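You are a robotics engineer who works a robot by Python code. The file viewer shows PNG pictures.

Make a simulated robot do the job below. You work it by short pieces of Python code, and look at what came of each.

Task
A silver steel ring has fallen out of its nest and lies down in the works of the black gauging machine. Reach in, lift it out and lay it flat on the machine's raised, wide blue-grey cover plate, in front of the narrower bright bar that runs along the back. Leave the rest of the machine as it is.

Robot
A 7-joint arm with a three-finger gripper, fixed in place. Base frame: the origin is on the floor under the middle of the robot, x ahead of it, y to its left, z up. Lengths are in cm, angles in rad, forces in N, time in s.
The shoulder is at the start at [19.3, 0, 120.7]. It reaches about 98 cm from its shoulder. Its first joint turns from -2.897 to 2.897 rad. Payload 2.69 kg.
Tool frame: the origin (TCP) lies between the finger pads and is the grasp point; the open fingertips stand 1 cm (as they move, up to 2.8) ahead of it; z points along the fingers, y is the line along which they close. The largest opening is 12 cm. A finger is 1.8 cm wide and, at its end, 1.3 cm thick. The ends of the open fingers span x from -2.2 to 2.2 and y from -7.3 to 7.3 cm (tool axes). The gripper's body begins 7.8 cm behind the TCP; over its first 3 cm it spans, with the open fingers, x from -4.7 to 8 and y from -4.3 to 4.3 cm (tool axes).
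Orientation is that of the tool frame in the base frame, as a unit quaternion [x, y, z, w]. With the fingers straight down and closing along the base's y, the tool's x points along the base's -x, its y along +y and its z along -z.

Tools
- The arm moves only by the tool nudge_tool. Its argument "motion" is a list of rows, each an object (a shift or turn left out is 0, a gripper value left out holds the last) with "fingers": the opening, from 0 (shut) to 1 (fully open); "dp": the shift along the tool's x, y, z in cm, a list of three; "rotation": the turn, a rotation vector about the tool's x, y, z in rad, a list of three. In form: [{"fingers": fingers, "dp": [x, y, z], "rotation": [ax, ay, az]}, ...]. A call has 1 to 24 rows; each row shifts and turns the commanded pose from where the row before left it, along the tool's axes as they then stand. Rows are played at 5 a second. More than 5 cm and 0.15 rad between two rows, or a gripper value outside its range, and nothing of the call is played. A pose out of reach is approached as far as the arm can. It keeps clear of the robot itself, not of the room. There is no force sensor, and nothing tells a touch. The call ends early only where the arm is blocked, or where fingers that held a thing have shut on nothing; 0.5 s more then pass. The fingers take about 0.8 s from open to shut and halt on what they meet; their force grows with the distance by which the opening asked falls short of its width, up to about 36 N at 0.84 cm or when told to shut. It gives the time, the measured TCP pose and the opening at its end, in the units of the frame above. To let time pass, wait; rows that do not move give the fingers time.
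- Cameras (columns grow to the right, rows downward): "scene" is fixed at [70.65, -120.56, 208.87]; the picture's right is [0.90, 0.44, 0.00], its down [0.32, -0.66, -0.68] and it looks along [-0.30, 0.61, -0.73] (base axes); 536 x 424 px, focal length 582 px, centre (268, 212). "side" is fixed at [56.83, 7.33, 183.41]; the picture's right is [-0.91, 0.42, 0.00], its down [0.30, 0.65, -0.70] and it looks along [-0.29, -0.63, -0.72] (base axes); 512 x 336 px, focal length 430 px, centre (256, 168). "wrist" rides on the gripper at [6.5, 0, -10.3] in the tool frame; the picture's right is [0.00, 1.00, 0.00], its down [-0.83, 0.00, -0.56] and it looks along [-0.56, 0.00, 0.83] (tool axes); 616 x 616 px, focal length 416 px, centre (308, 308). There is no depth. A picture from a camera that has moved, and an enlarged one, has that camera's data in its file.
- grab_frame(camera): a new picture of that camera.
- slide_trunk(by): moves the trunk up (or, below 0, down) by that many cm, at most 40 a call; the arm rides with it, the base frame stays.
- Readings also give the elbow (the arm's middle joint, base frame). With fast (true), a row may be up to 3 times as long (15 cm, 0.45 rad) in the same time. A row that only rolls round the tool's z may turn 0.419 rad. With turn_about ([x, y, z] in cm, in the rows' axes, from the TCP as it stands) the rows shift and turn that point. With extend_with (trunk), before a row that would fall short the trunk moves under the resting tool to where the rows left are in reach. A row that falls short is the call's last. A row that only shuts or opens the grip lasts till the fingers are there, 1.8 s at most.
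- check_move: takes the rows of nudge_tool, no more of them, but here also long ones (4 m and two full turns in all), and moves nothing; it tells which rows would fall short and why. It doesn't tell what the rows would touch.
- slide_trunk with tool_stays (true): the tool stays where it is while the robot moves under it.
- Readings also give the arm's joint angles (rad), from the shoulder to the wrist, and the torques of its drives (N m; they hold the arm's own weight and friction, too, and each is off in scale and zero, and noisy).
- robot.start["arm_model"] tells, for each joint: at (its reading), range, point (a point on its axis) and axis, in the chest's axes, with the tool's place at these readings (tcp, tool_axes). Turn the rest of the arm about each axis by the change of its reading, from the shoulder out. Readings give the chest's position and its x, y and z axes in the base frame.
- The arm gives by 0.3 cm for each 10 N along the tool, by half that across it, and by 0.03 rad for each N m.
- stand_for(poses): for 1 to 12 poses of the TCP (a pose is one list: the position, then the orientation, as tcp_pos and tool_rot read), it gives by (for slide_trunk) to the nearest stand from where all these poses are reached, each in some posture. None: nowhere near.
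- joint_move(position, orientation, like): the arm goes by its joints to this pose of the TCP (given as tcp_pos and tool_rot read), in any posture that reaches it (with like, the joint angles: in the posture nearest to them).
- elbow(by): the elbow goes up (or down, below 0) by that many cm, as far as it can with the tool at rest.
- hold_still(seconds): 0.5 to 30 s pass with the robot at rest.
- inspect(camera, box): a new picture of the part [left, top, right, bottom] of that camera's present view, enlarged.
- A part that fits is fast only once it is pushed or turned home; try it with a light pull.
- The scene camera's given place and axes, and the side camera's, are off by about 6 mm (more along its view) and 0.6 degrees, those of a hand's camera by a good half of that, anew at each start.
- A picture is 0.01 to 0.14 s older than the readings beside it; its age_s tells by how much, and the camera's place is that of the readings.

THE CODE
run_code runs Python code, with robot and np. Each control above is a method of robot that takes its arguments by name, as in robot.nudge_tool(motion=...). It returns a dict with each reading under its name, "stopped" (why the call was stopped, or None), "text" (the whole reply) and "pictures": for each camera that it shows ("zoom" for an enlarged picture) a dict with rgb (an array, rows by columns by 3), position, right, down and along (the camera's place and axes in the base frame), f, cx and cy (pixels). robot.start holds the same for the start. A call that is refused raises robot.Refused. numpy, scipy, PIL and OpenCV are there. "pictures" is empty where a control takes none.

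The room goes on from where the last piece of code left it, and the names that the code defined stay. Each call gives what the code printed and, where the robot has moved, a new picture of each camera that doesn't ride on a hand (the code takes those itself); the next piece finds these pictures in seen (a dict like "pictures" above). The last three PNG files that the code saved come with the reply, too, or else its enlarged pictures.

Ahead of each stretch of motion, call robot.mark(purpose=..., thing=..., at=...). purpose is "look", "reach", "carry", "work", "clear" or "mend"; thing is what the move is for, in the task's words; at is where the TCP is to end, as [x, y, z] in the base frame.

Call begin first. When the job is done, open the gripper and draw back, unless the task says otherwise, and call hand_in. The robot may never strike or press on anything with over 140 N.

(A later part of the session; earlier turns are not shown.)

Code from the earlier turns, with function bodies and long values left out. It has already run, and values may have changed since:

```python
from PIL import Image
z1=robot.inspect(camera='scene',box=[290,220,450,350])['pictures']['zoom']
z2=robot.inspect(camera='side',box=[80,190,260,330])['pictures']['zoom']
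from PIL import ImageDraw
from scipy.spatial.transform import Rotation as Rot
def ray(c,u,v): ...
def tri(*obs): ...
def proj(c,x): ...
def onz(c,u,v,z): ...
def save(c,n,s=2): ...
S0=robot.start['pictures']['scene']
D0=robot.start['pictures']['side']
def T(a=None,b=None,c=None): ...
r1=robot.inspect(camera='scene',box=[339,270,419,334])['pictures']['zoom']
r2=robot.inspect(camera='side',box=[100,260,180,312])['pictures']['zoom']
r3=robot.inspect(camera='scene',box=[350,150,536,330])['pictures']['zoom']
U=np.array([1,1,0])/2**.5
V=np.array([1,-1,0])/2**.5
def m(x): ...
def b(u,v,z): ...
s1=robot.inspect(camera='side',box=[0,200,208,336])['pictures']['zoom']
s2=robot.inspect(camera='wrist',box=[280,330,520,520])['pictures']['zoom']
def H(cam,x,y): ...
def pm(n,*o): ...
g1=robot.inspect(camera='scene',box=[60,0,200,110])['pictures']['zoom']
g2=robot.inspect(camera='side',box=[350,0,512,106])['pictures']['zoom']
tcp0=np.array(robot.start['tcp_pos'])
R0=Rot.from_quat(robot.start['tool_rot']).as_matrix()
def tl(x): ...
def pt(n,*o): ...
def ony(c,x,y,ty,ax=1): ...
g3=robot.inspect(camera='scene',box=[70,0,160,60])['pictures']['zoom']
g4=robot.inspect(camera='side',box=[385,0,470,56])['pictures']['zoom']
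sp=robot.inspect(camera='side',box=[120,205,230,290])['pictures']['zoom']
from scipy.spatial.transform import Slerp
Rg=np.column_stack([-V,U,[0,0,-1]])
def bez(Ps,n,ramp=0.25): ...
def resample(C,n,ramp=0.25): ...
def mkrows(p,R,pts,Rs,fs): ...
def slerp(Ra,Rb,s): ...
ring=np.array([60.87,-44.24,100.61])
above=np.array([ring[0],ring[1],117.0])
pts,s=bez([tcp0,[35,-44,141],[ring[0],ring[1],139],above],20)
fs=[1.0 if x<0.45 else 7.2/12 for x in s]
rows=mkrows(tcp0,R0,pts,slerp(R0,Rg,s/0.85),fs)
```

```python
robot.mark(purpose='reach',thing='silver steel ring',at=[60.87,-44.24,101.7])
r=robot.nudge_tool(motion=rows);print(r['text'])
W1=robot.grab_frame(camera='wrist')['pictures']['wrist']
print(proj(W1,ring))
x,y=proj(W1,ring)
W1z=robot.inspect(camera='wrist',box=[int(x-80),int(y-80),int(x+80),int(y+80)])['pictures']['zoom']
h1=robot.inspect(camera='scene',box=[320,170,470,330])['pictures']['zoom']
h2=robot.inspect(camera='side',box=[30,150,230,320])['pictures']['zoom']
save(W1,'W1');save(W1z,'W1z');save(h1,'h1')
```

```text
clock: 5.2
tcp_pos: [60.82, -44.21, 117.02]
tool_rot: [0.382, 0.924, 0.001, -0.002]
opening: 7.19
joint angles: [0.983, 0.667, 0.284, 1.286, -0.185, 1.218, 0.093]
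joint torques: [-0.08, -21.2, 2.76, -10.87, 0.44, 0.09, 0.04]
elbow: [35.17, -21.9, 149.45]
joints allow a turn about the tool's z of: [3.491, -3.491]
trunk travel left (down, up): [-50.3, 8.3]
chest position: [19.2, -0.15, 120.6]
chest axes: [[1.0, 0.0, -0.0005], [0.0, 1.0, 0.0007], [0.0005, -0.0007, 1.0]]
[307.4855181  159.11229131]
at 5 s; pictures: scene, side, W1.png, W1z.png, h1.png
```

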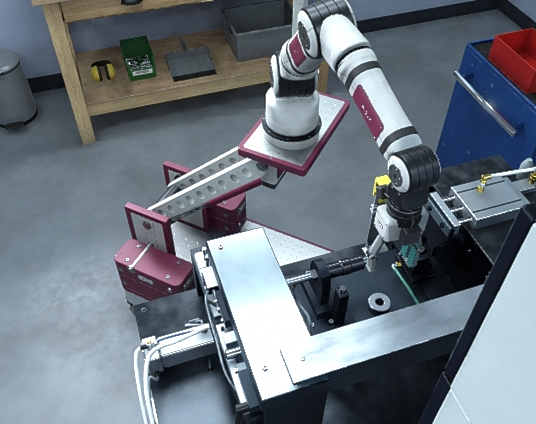

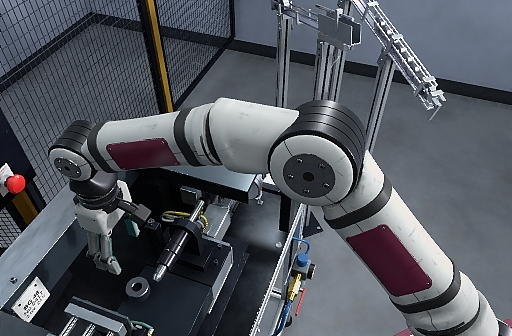

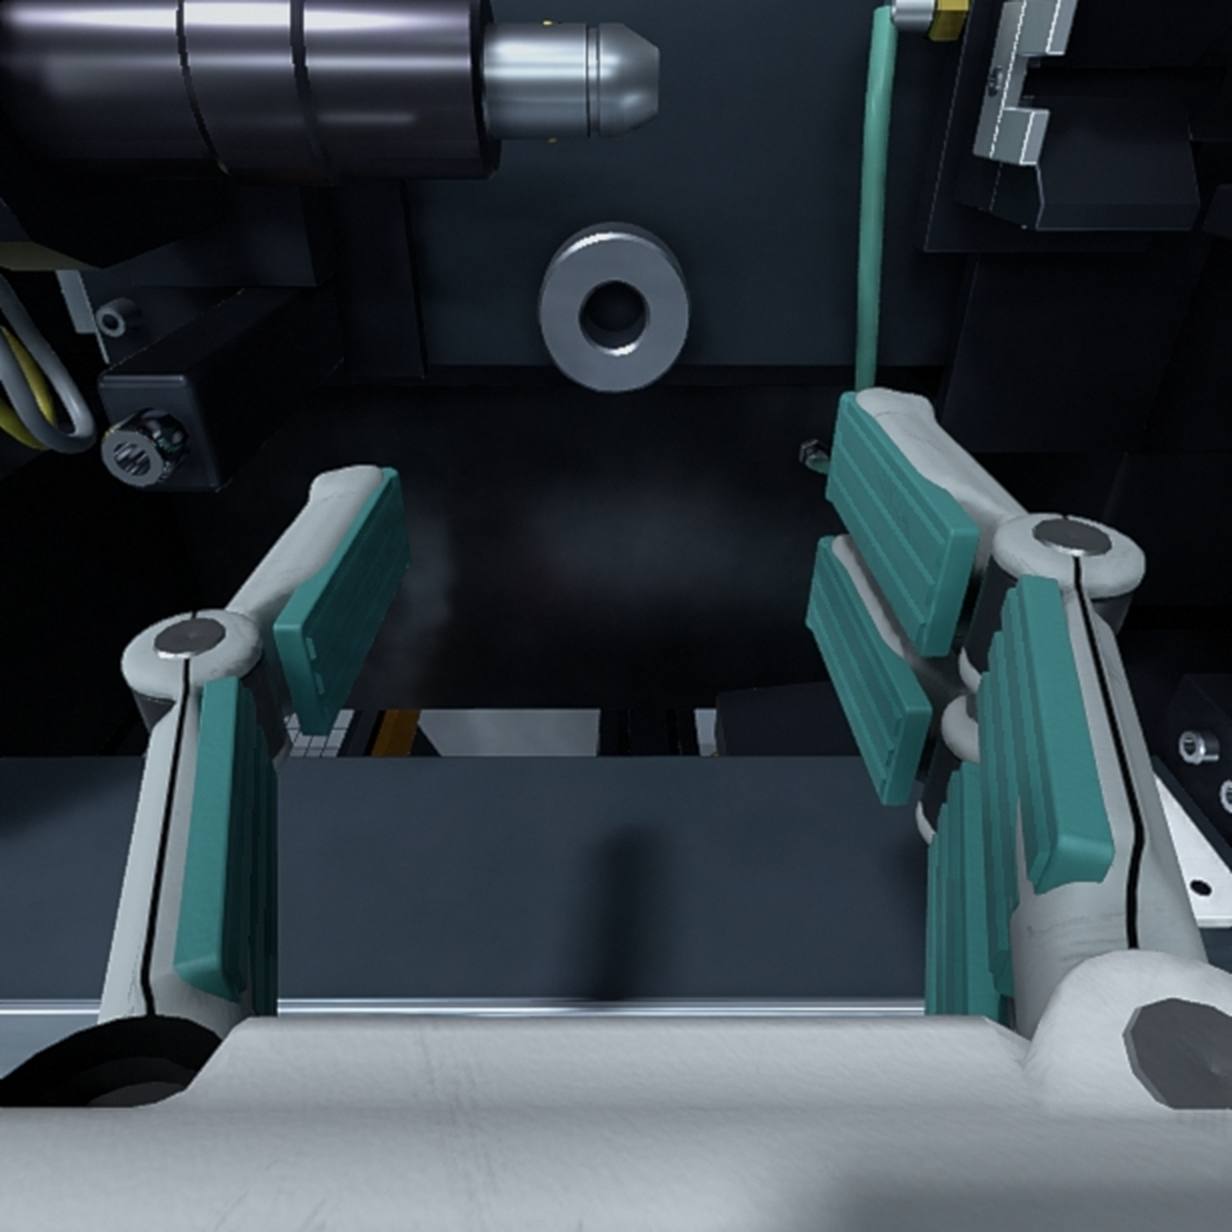

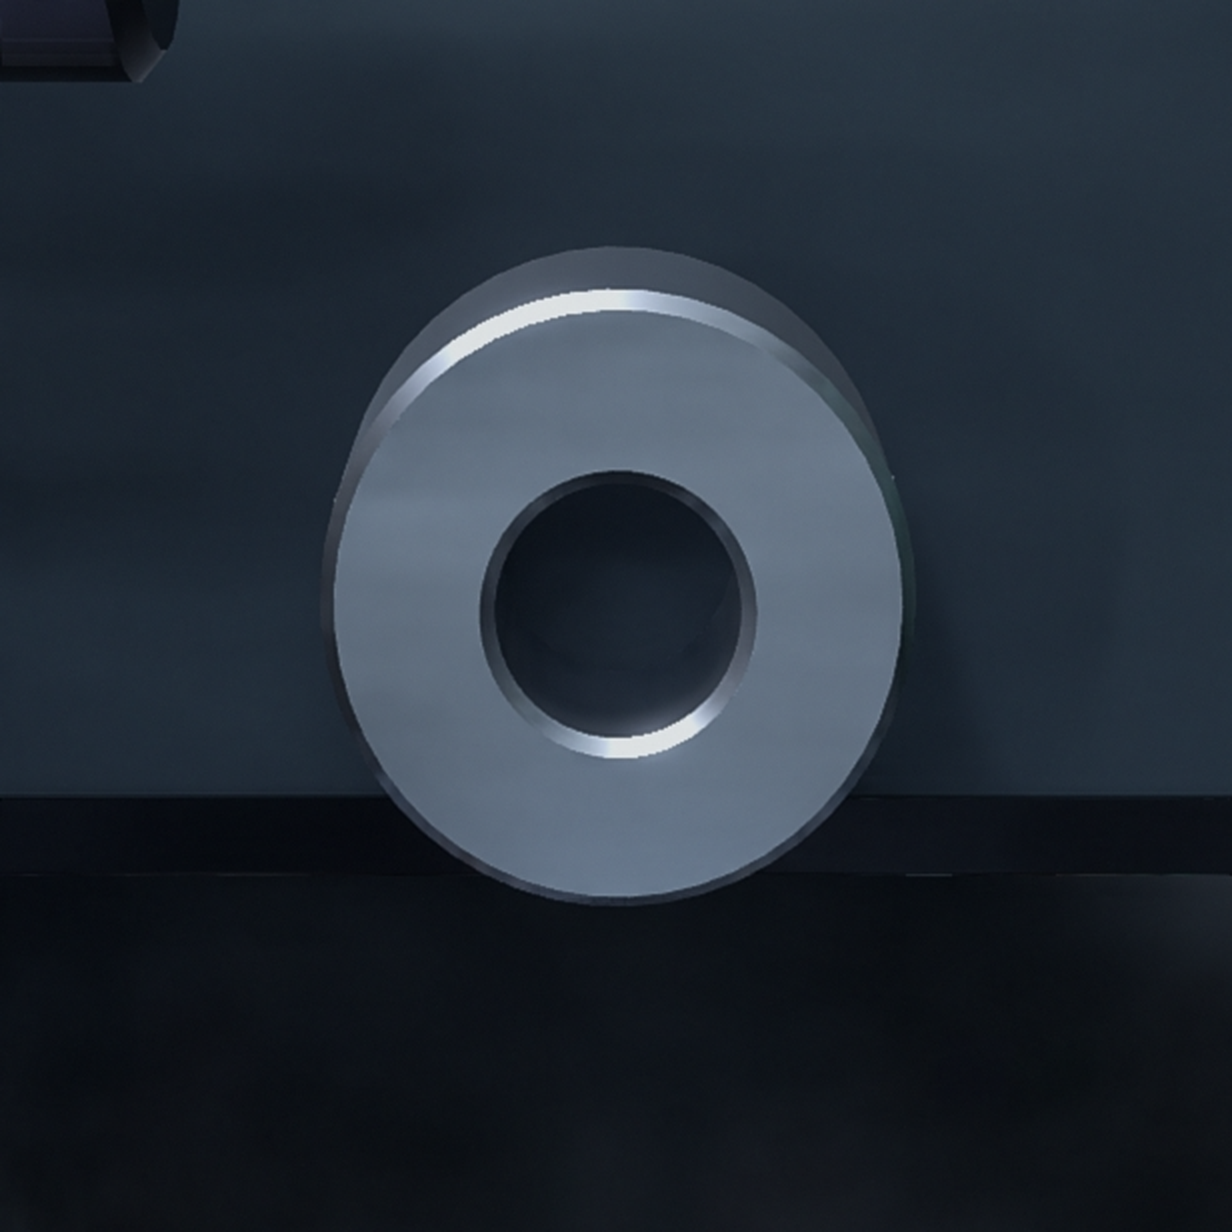

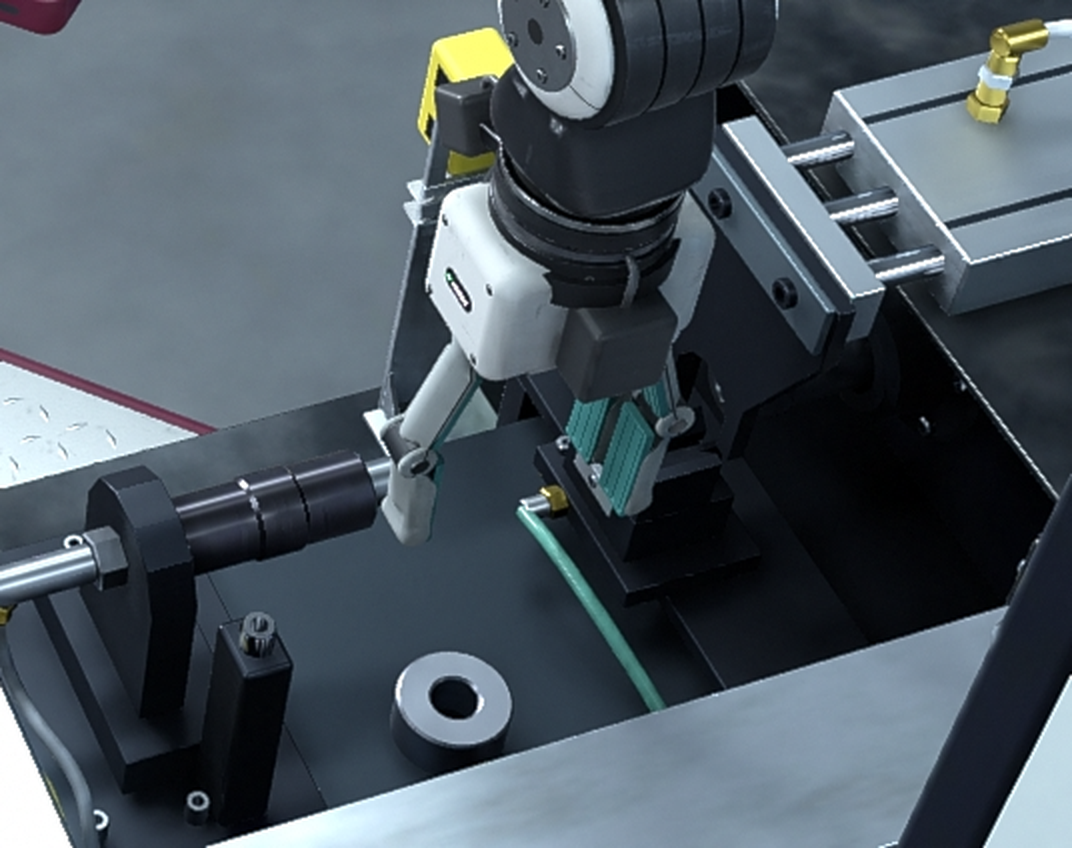

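```python
p1=np.array(r['tcp_pos']);R1=Rot.from_quat(r['tool_rot']).as_matrix()
def t1(x): return (R1.T@(np.array(x)-p1)).round(2)
print('wrist cam in tool',t1(W1['position']))
pm('ring',H(r1,548,420),H(r2,473,345),H(W1z,619,615))
print('ring by wrist',m(onz(W1z,619/2,615/2,100.6)),m(onz(W1z,321/2,605/2,100.5)),m(onz(W1z,916/2,605/2,100.5)))
pm('tip',(z1,289,126),(z2,219,215),H(W1,659,80))
pm('post',(z1,178,221),(z2,211,74),H(W1,132,458))
print('spindle',m(onz(W1,497/2,178/2,108.7)),m(onz(W1,280/2,185/2,108.7)),m(onz(W1,550/2,138/2,108.7)),m(onz(W1,550/2,24/2,108.7)))
tips=[(0.9,-3.6,2.5),(-0.9,-3.6,2.5),(2.2,3.6,2.5),(0.4,3.6,2.5),(-0.4,3.6,2.5),(-2.2,3.6,2.5)]
k1=robot.inspect(camera='scene',box=[355,220,435,284])['pictures']['zoom']
k2=robot.inspect(camera='side',box=[65,195,185,285])['pictures']['zoom']
for n,c in (('k1',k1),('k2',k2),('k3',W1)):
    im=Image.fromarray(c['rgb']);im=im.resize((im.width*2,im.height*2),Image.LANCZOS);d=ImageDraw.Draw(im)
    for t in tips+[(6.5,0,-10.3)]*(n!='k3'):
        x,y=proj(c,p1+R1@np.array(t))*2;d.ellipse([x-4,y-4,x+4,y+4],outline='red',width=2);print(n,t,round(x),round(y))
    im.save(n+'.png')
```

```text
wrist cam in tool [ 6.580e+00  1.000e-02 -1.032e+01]
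ring [ 60.86 -44.24 100.61] [ 11.75  74.32 100.61] [0.04, 0.03, 0.01]
ring by wrist [ 11.75  74.32 100.6 ] [  9.33  74.27 100.5 ] [ 14.16  74.24 100.5 ]
tip [ 57.08 -39.3  108.45] [ 12.57  68.15 108.45] [0.24, 0.15, 0.18]
post [ 53.91 -51.64 110.92] [  1.61  74.64 110.92] [0.05, 0.05, 0.06]
spindle [  9.38  69.63 108.7 ] [  5.03  69.78 108.7 ] [ 10.47  68.94 108.7 ] [ 10.54  67.12 108.7 ]
k1 (0.9, -3.6, 2.5) 221 585
k1 (-0.9, -3.6, 2.5) 273 674
k1 (2.2, 3.6, 2.5) 601 403
k1 (0.4, 3.6, 2.5) 655 489
k1 (-0.4, 3.6, 2.5) 680 528
k1 (-2.2, 3.6, 2.5) 736 616
k1 (6.5, 0, -10.3) 390 -296
k2 (0.9, -3.6, 2.5) 599 311
k2 (-0.9, -3.6, 2.5) 539 291
k2 (2.2, 3.6, 2.5) 489 556
k2 (0.4, 3.6, 2.5) 426 534
k2 (-0.4, 3.6, 2.5) 398 524
k2 (-2.2, 3.6, 2.5) 335 502
k2 (6.5, 0, -10.3) 616 171
k3 (0.9, -3.6, 2.5) 397 470
k3 (-0.9, -3.6, 2.5) 411 564
k3 (2.2, 3.6, 2.5) 843 395
k3 (0.4, 3.6, 2.5) 826 499
k3 (-0.4, 3.6, 2.5) 819 541
k3 (-2.2, 3.6, 2.5) 806 626
at 5 s; pictures: k1.png, k2.png, k3.png
```

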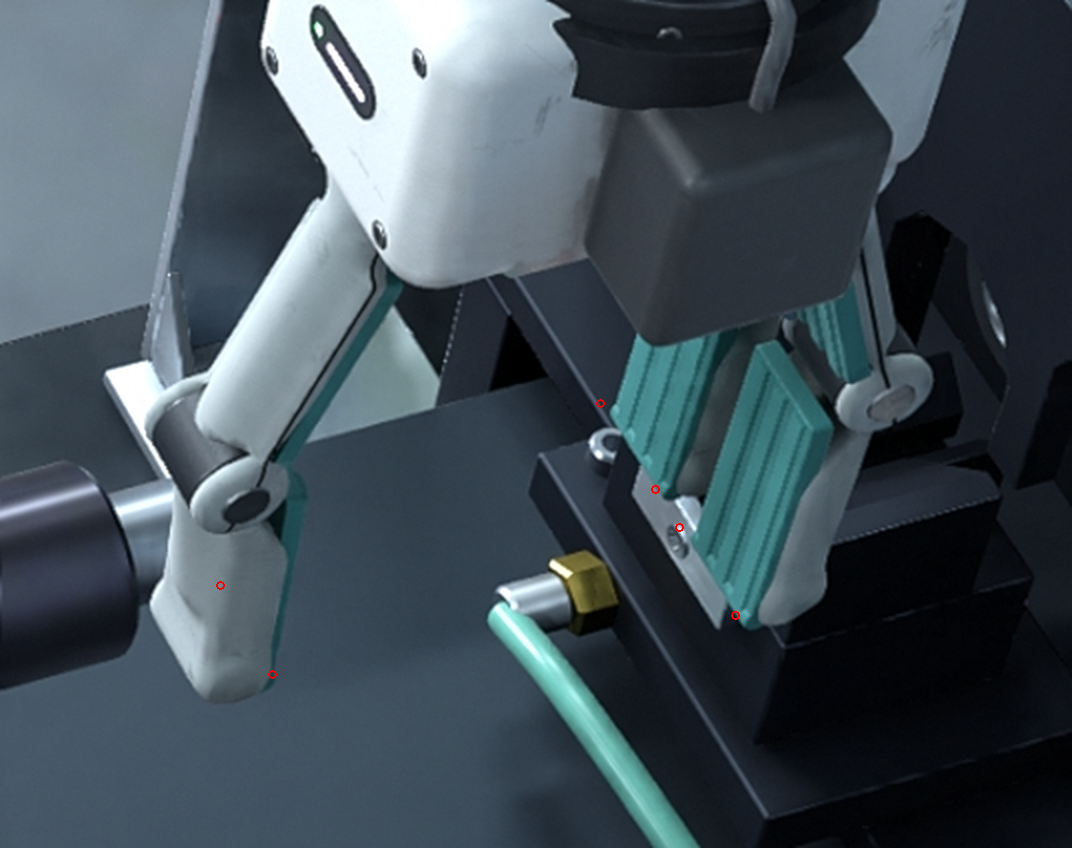

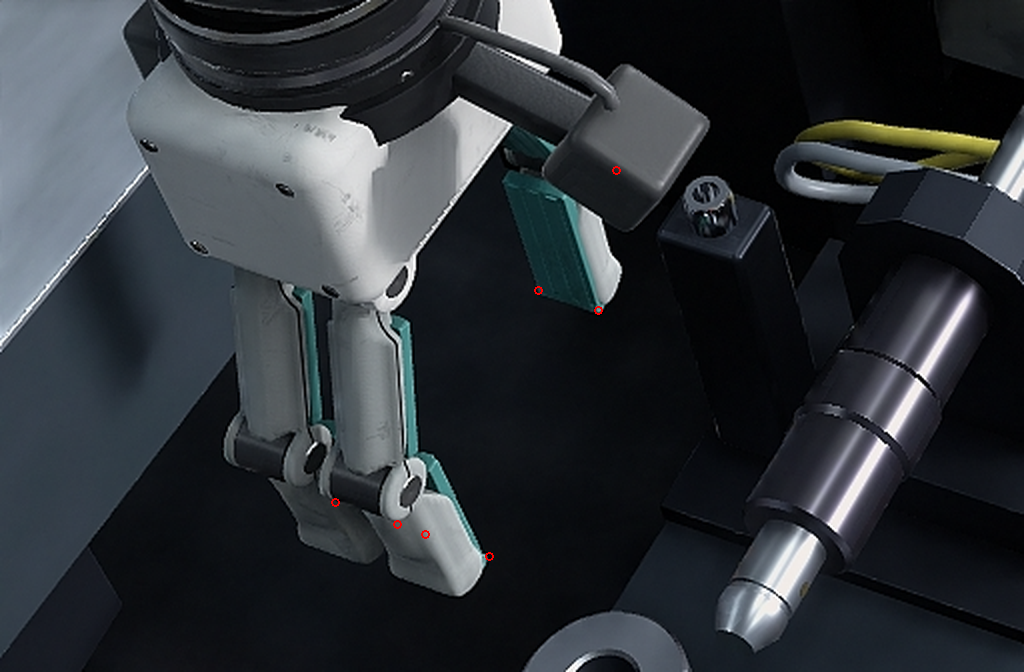

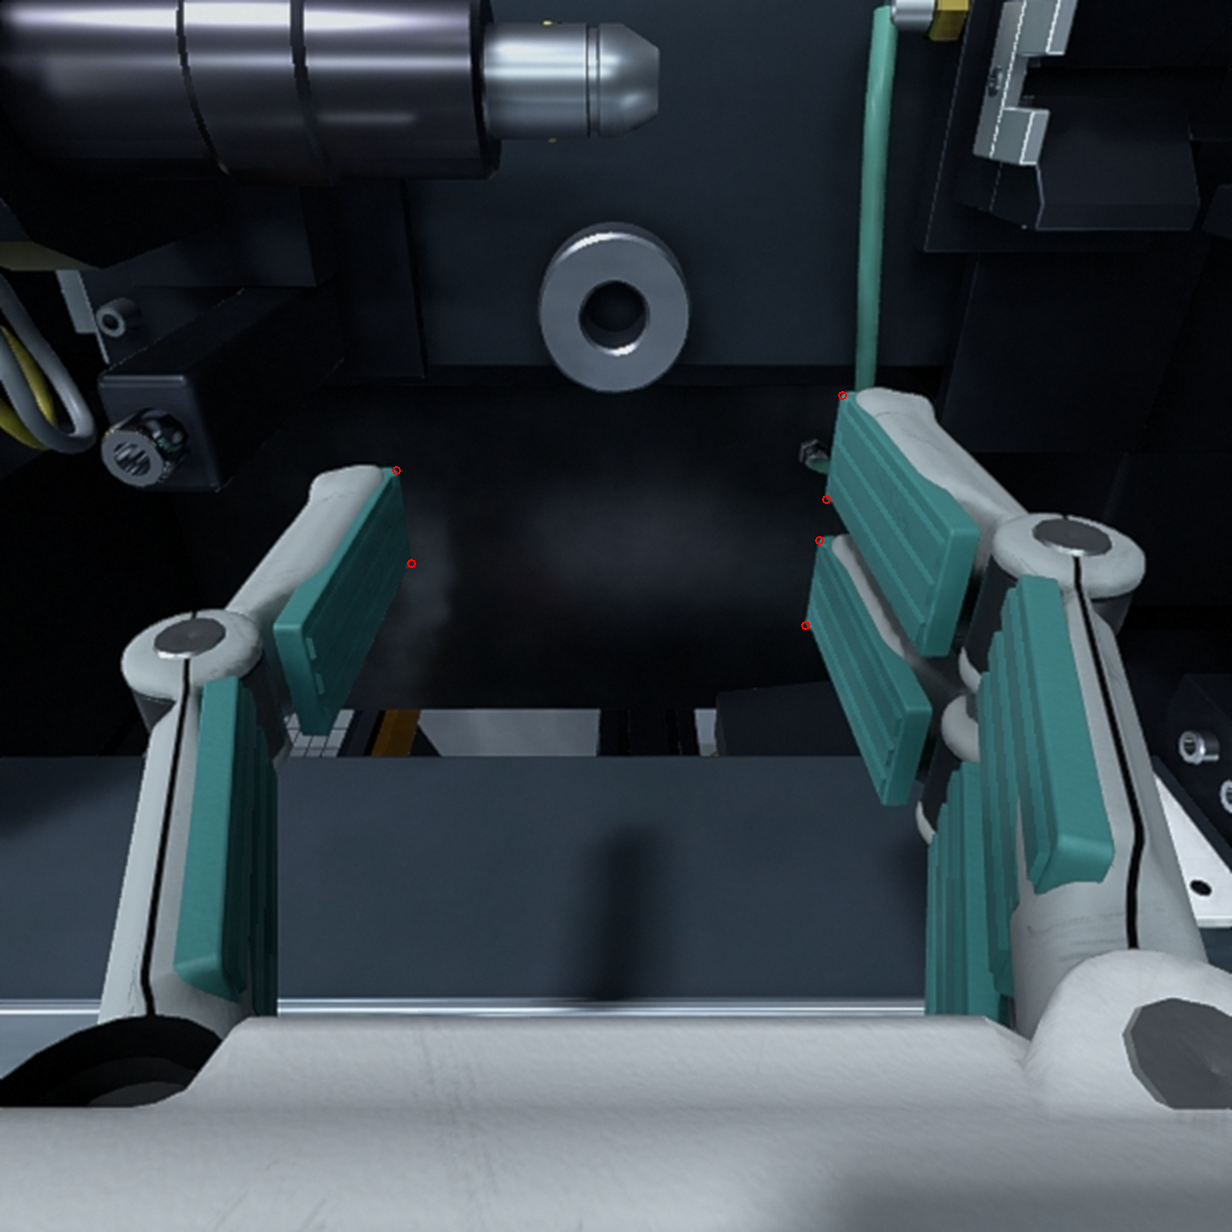

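```python
grasp=np.array([60.87,-44.24,101.7])
pts,s=bez([above,grasp],8,0.4)
rows=mkrows(above,Rg,pts,[Rg]*len(pts),[None]*len(pts))
robot.mark(purpose='reach',thing='silver steel ring',at=grasp.tolist())
r=robot.nudge_tool(motion=rows);print(r['text'])
W2=robot.grab_frame(camera='wrist')['pictures']['wrist']
k1=robot.inspect(camera='scene',box=[325,235,445,330])['pictures']['zoom']
k2=robot.inspect(camera='side',box=[75,220,205,320])['pictures']['zoom']
save(W2,'W2');save(k1,'k1');save(k2,'k2');print(proj(W2,ring)*2)
```

```text
clock: 7.3
tcp_pos: [60.9, -44.34, 101.76]
tool_rot: [0.382, 0.924, 0.002, -0.003]
opening: 7.19
joint angles: [0.97, 0.841, 0.253, 1.428, -0.237, 0.908, 0.133]
joint torques: [0.33, -22.35, 3.17, -9.79, 0.41, -0.01, -0.02]
elbow: [37.99, -25.32, 143.83]
joints allow a turn about the tool's z of: [3.665, -3.665]
trunk travel left (down, up): [-50.3, 8.3]
chest position: [19.2, -0.15, 120.6]
chest axes: [[1.0, 0.0, -0.0005], [0.0, 1.0, 0.0008], [0.0005, -0.0008, 1.0]]
[608.46176738 553.1197767 ]
at 7 s; pictures: scene, side, W2.png, k1.png, k2.png
```

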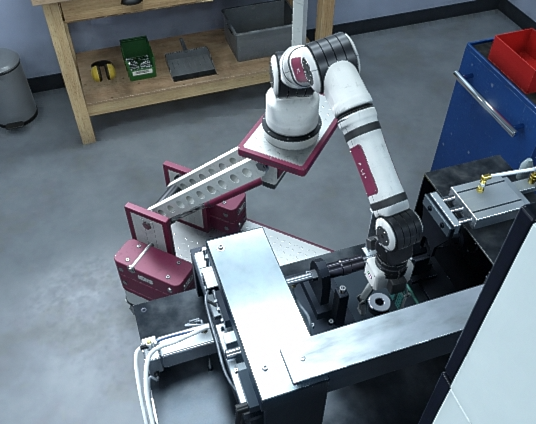

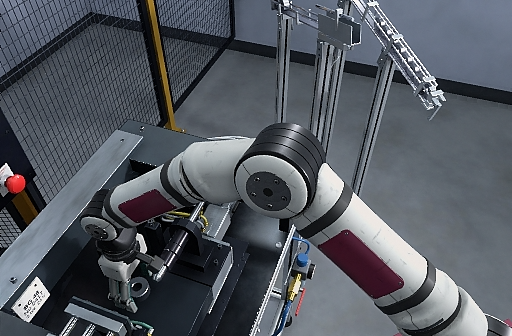

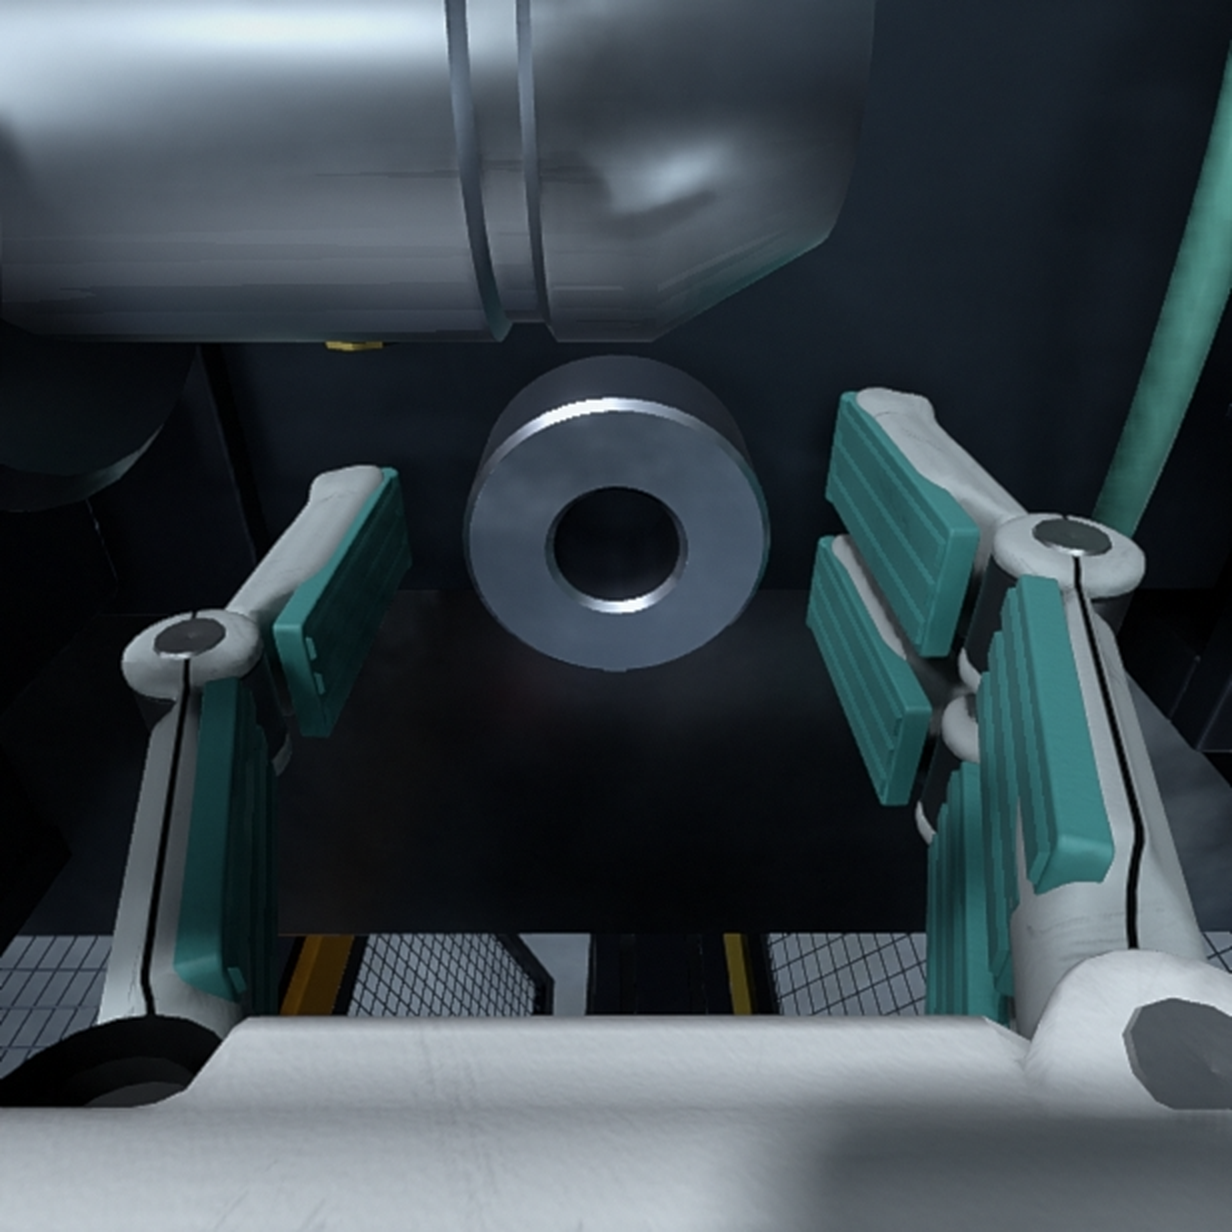

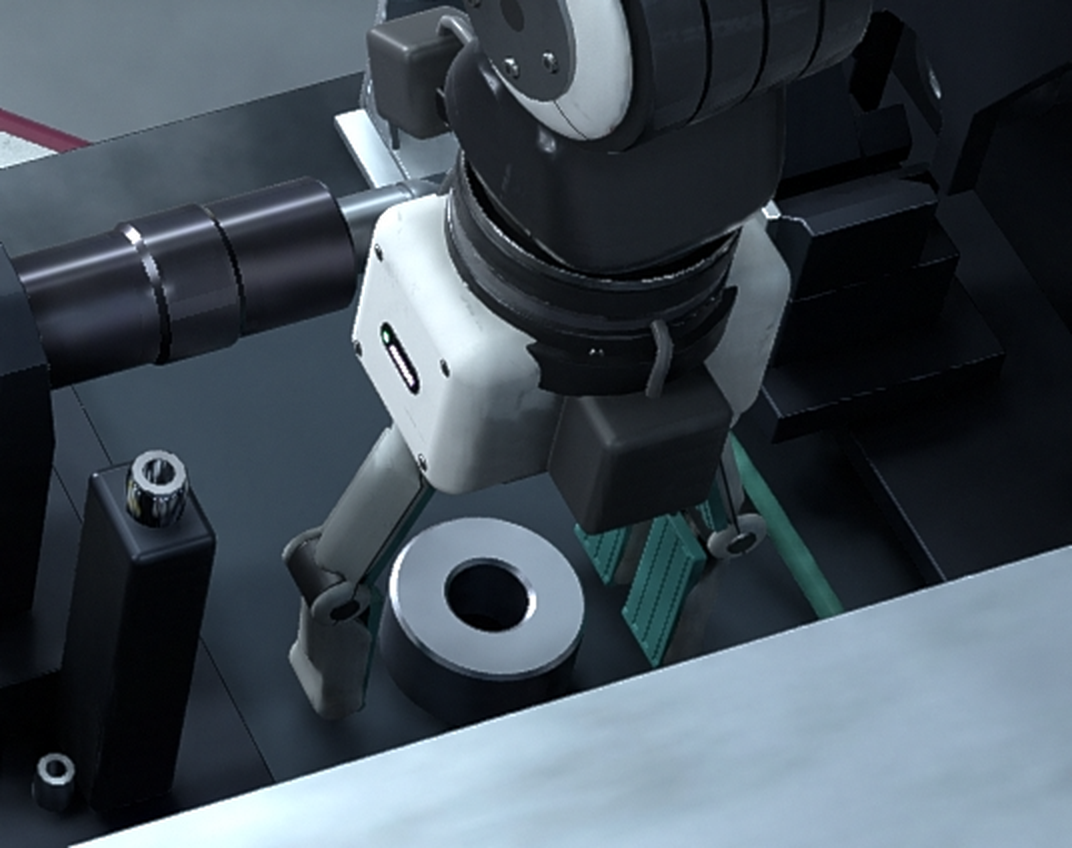

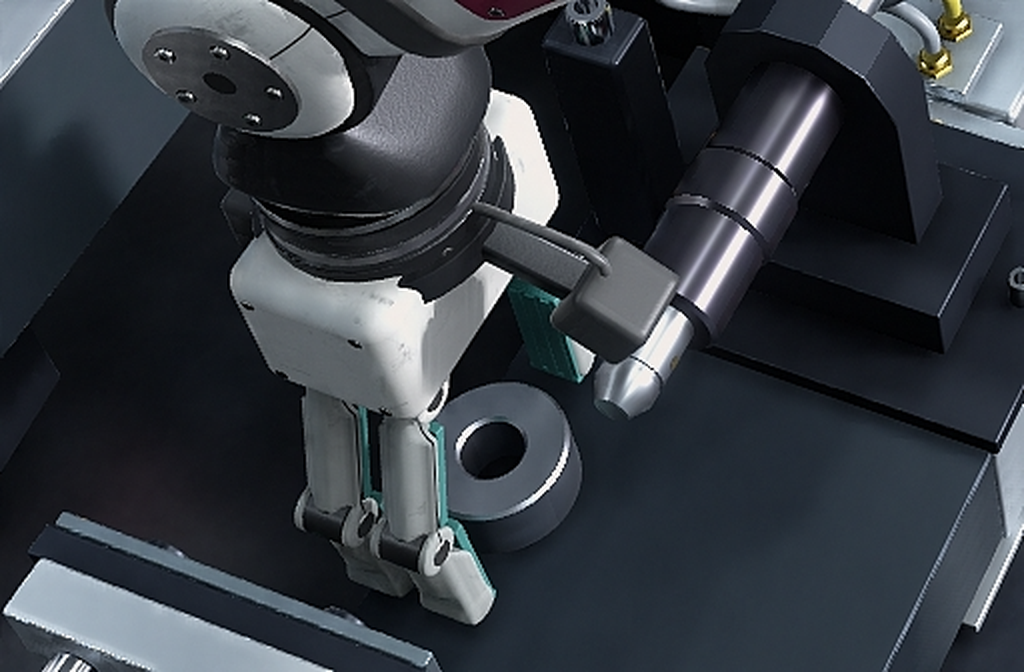

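```python
robot.mark(purpose='reach',thing='silver steel ring',at=grasp.tolist())
r=robot.nudge_tool(motion=[{'fingers':3.6/12}]);print(r['text'])
rg=r
W3=robot.grab_frame(camera='wrist')['pictures']['wrist']
k1=robot.inspect(camera='scene',box=[339,270,419,334])['pictures']['zoom']
k2=robot.inspect(camera='side',box=[100,265,180,317])['pictures']['zoom']
save(W3,'W3');save(k1,'k1');save(k2,'k2')
```

```text
clock: 7.8
tcp_pos: [60.91, -44.31, 101.81]
tool_rot: [0.382, 0.924, 0.0, -0.001]
opening: 4.77
joint angles: [0.97, 0.838, 0.253, 1.433, -0.239, 0.901, 0.134]
joint torques: [-0.12, -22.26, 2.33, -10.28, 0.15, -0.06, 0.03]
elbow: [38.06, -25.55, 144.27]
joints allow a turn about the tool's z of: [3.665, -3.665]
trunk travel left (down, up): [-50.3, 8.3]
chest position: [19.2, -0.15, 120.6]
chest axes: [[1.0, 0.0, -0.0005], [0.0, 1.0, 0.0008], [0.0005, -0.0008, 1.0]]
at 8 s; pictures: scene, side, W3.png, k1.png, k2.png
```

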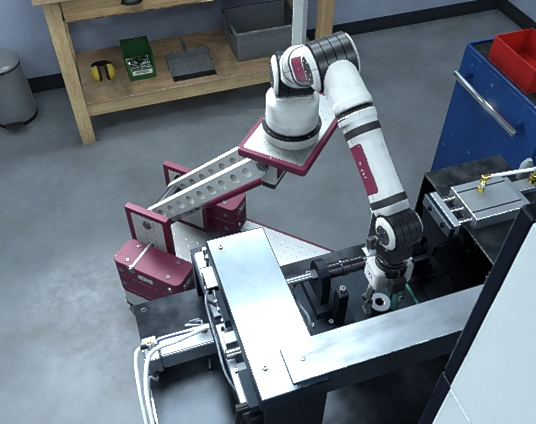

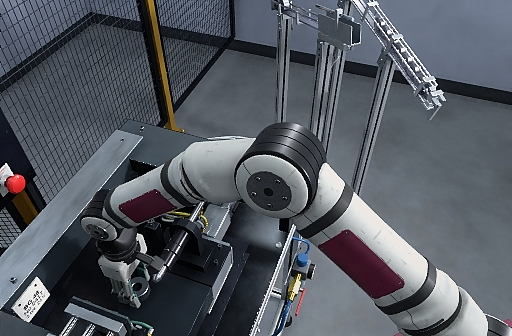

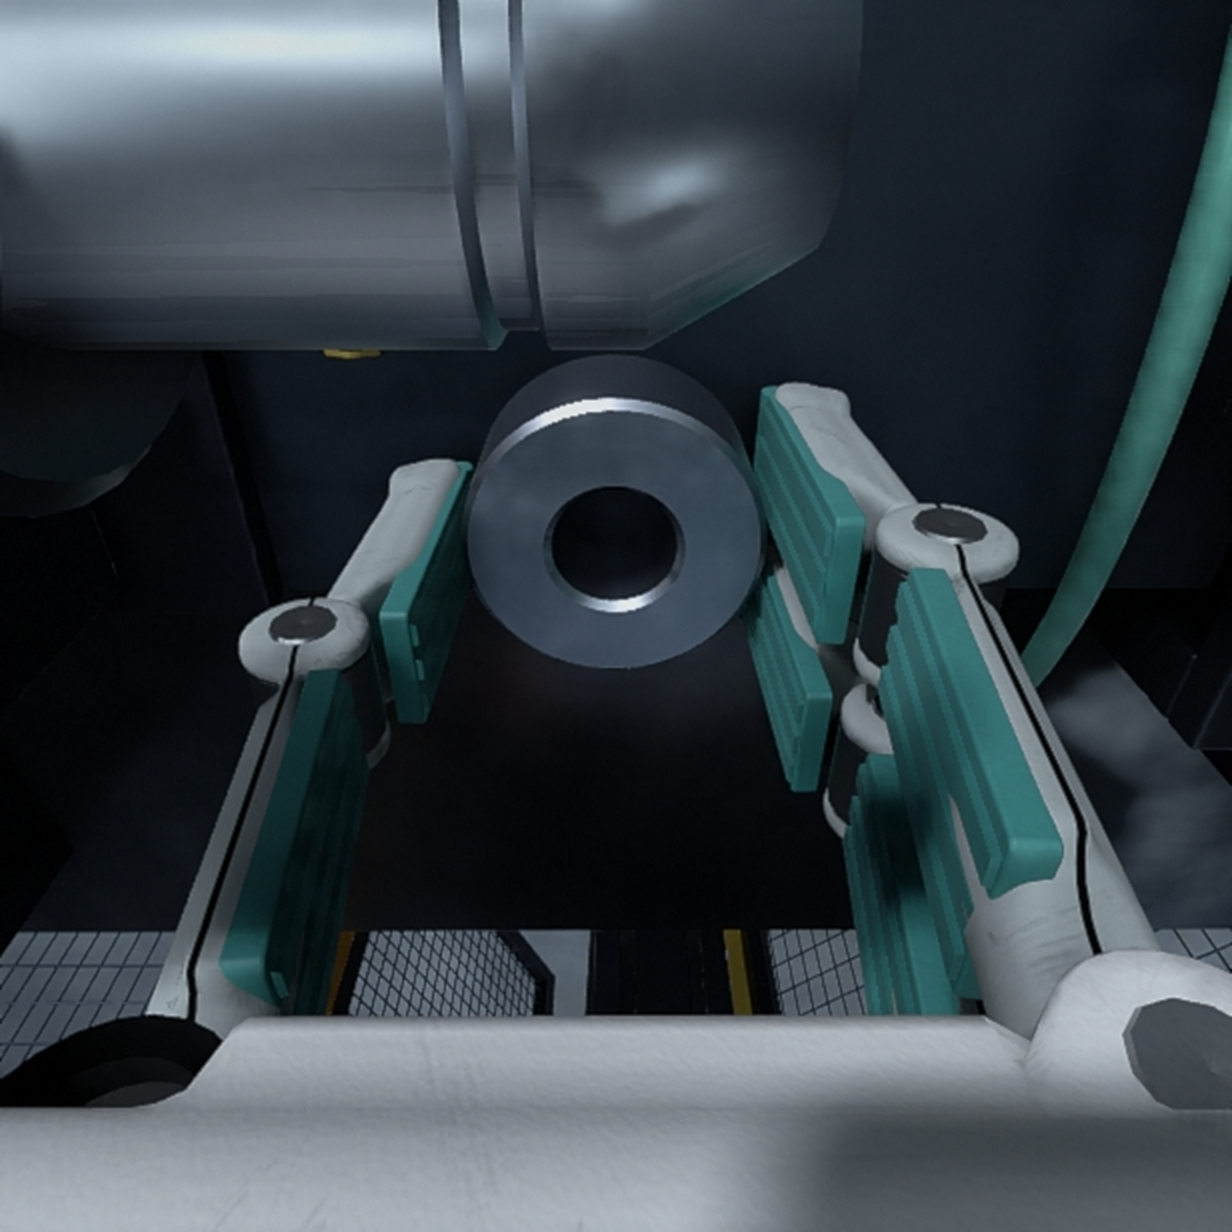

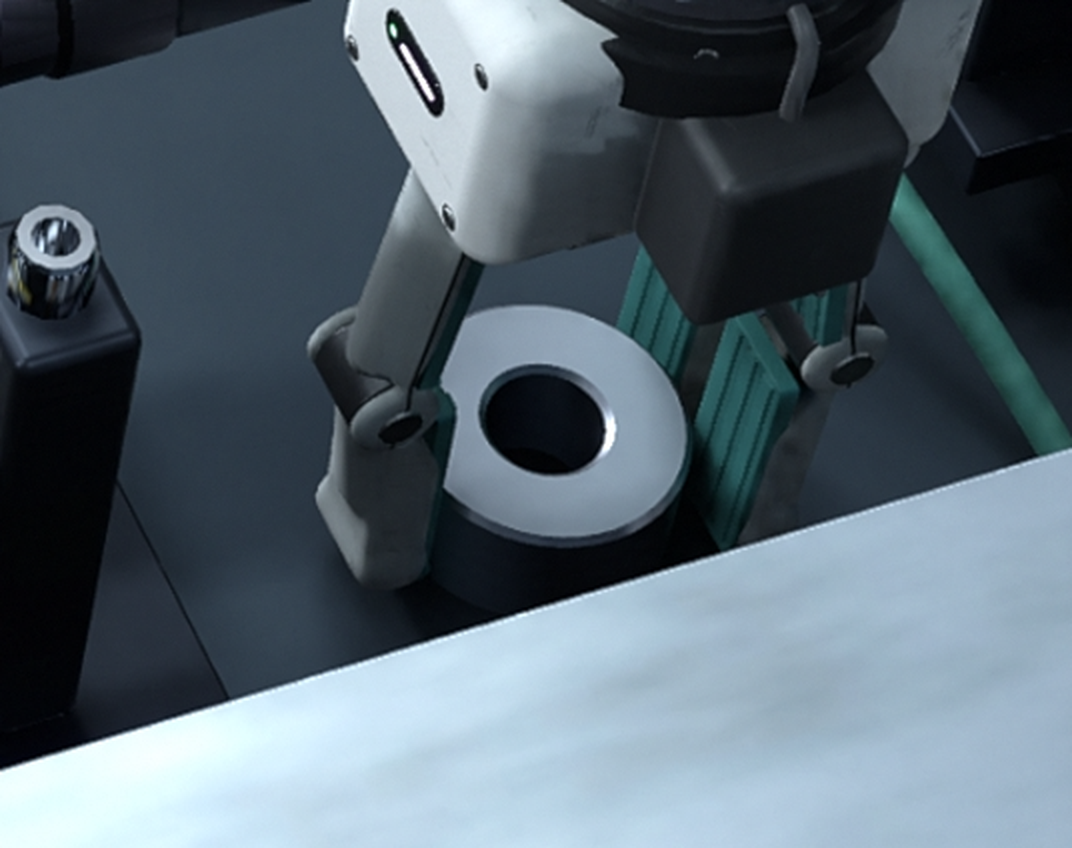

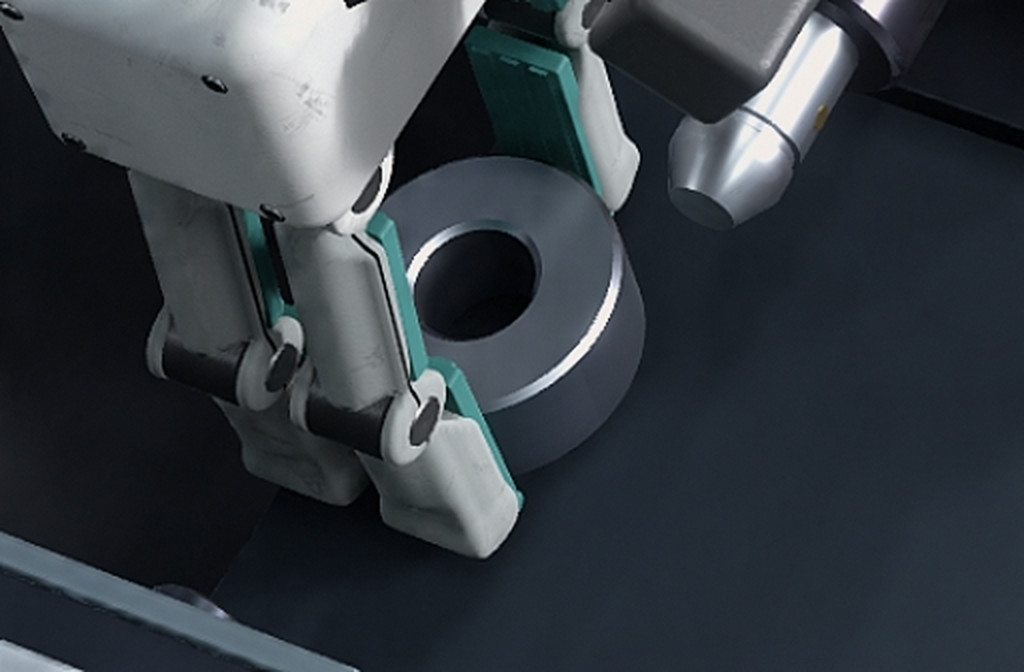

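```python
from math import comb
pre=b(-15.65,72.0,120.0)
a0=np.array([grasp[0],grasp[1],114.0])
Ps=np.array([a0,a0+[0,0,13],pre+[0,0,8],pre]);t=np.linspace(0,1,1001)[:,None]
C=np.vstack([grasp,sum(comb(3,i)*(1-t)**(3-i)*t**i*Ps[i] for i in range(4))])
pts,s=resample(C,22,0.3)
rows=mkrows(grasp,Rg,pts,[Rg]*len(pts),[None]*len(pts))
print([m(p).tolist() for p in pts])
ck=robot.check_move(motion=rows)['text'];print(ck)
if 'every row is in reach' in ck:
    robot.mark(purpose='carry',thing='silver steel ring',at=b(-15.65,72.0,118.4).round(2).tolist())
    r=robot.nudge_tool(motion=rows);print(r['text'])
    W4=robot.grab_frame(camera='wrist')['pictures']['wrist']
    x,y=proj(S0,pre-[0,0,3]);k1=robot.inspect(camera='scene',box=[int(x-45),int(y-36),int(x+45),int(y+36)])['pictures']['zoom']
    x,y=proj(D0,pre-[0,0,3]);k2=robot.inspect(camera='side',box=[int(x-45),int(y-30),int(x+45),int(y+30)])['pictures']['zoom']
    save(W4,'W4');save(k1,'k1');save(k2,'k2')
```

```text
[[11.76, 74.32, 102.03], [11.76, 74.32, 102.99], [11.76, 74.32, 104.54], [11.76, 74.32, 106.58], [11.76, 74.32, 109.0], [11.76, 74.32, 111.66], [11.75, 74.32, 114.42], [11.18, 74.27, 117.11], [9.77, 74.16, 119.46], [7.77, 73.99, 121.34], [5.41, 73.79, 122.76], [2.87, 73.57, 123.79], [0.22, 73.35, 124.51], [-2.5, 73.12, 124.94], [-5.24, 72.88, 125.1], [-7.98, 72.65, 124.96], [-10.59, 72.43, 124.49], [-12.86, 72.24, 123.67], [-14.53, 72.1, 122.52], [-15.4, 72.02, 121.26], [-15.63, 72.0, 120.33], [-15.65, 72.0, 120.0]]
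every row is in reach
clock: 12.6
tcp_pos: [39.97, -61.97, 119.9]
tool_rot: [0.382, 0.924, 0.0, -0.001]
opening: 4.77
joint angles: [1.374, 0.789, 0.267, 0.967, -0.192, 1.407, -0.368]
joint torques: [-0.41, -23.94, 2.33, -13.31, 0.4, 0.19, -0.07]
elbow: [26.14, -29.62, 145.58]
joints allow a turn about the tool's z of: [3.665, -2.967]
trunk travel left (down, up): [-50.3, 8.3]
chest position: [19.4, -0.13, 120.42]
chest axes: [[1.0, 0.0, -0.0004], [0.0, 1.0, 0.0011], [0.0004, -0.0011, 1.0]]
at 13 s; pictures: scene, side, W4.png, k1.png, k2.png
```

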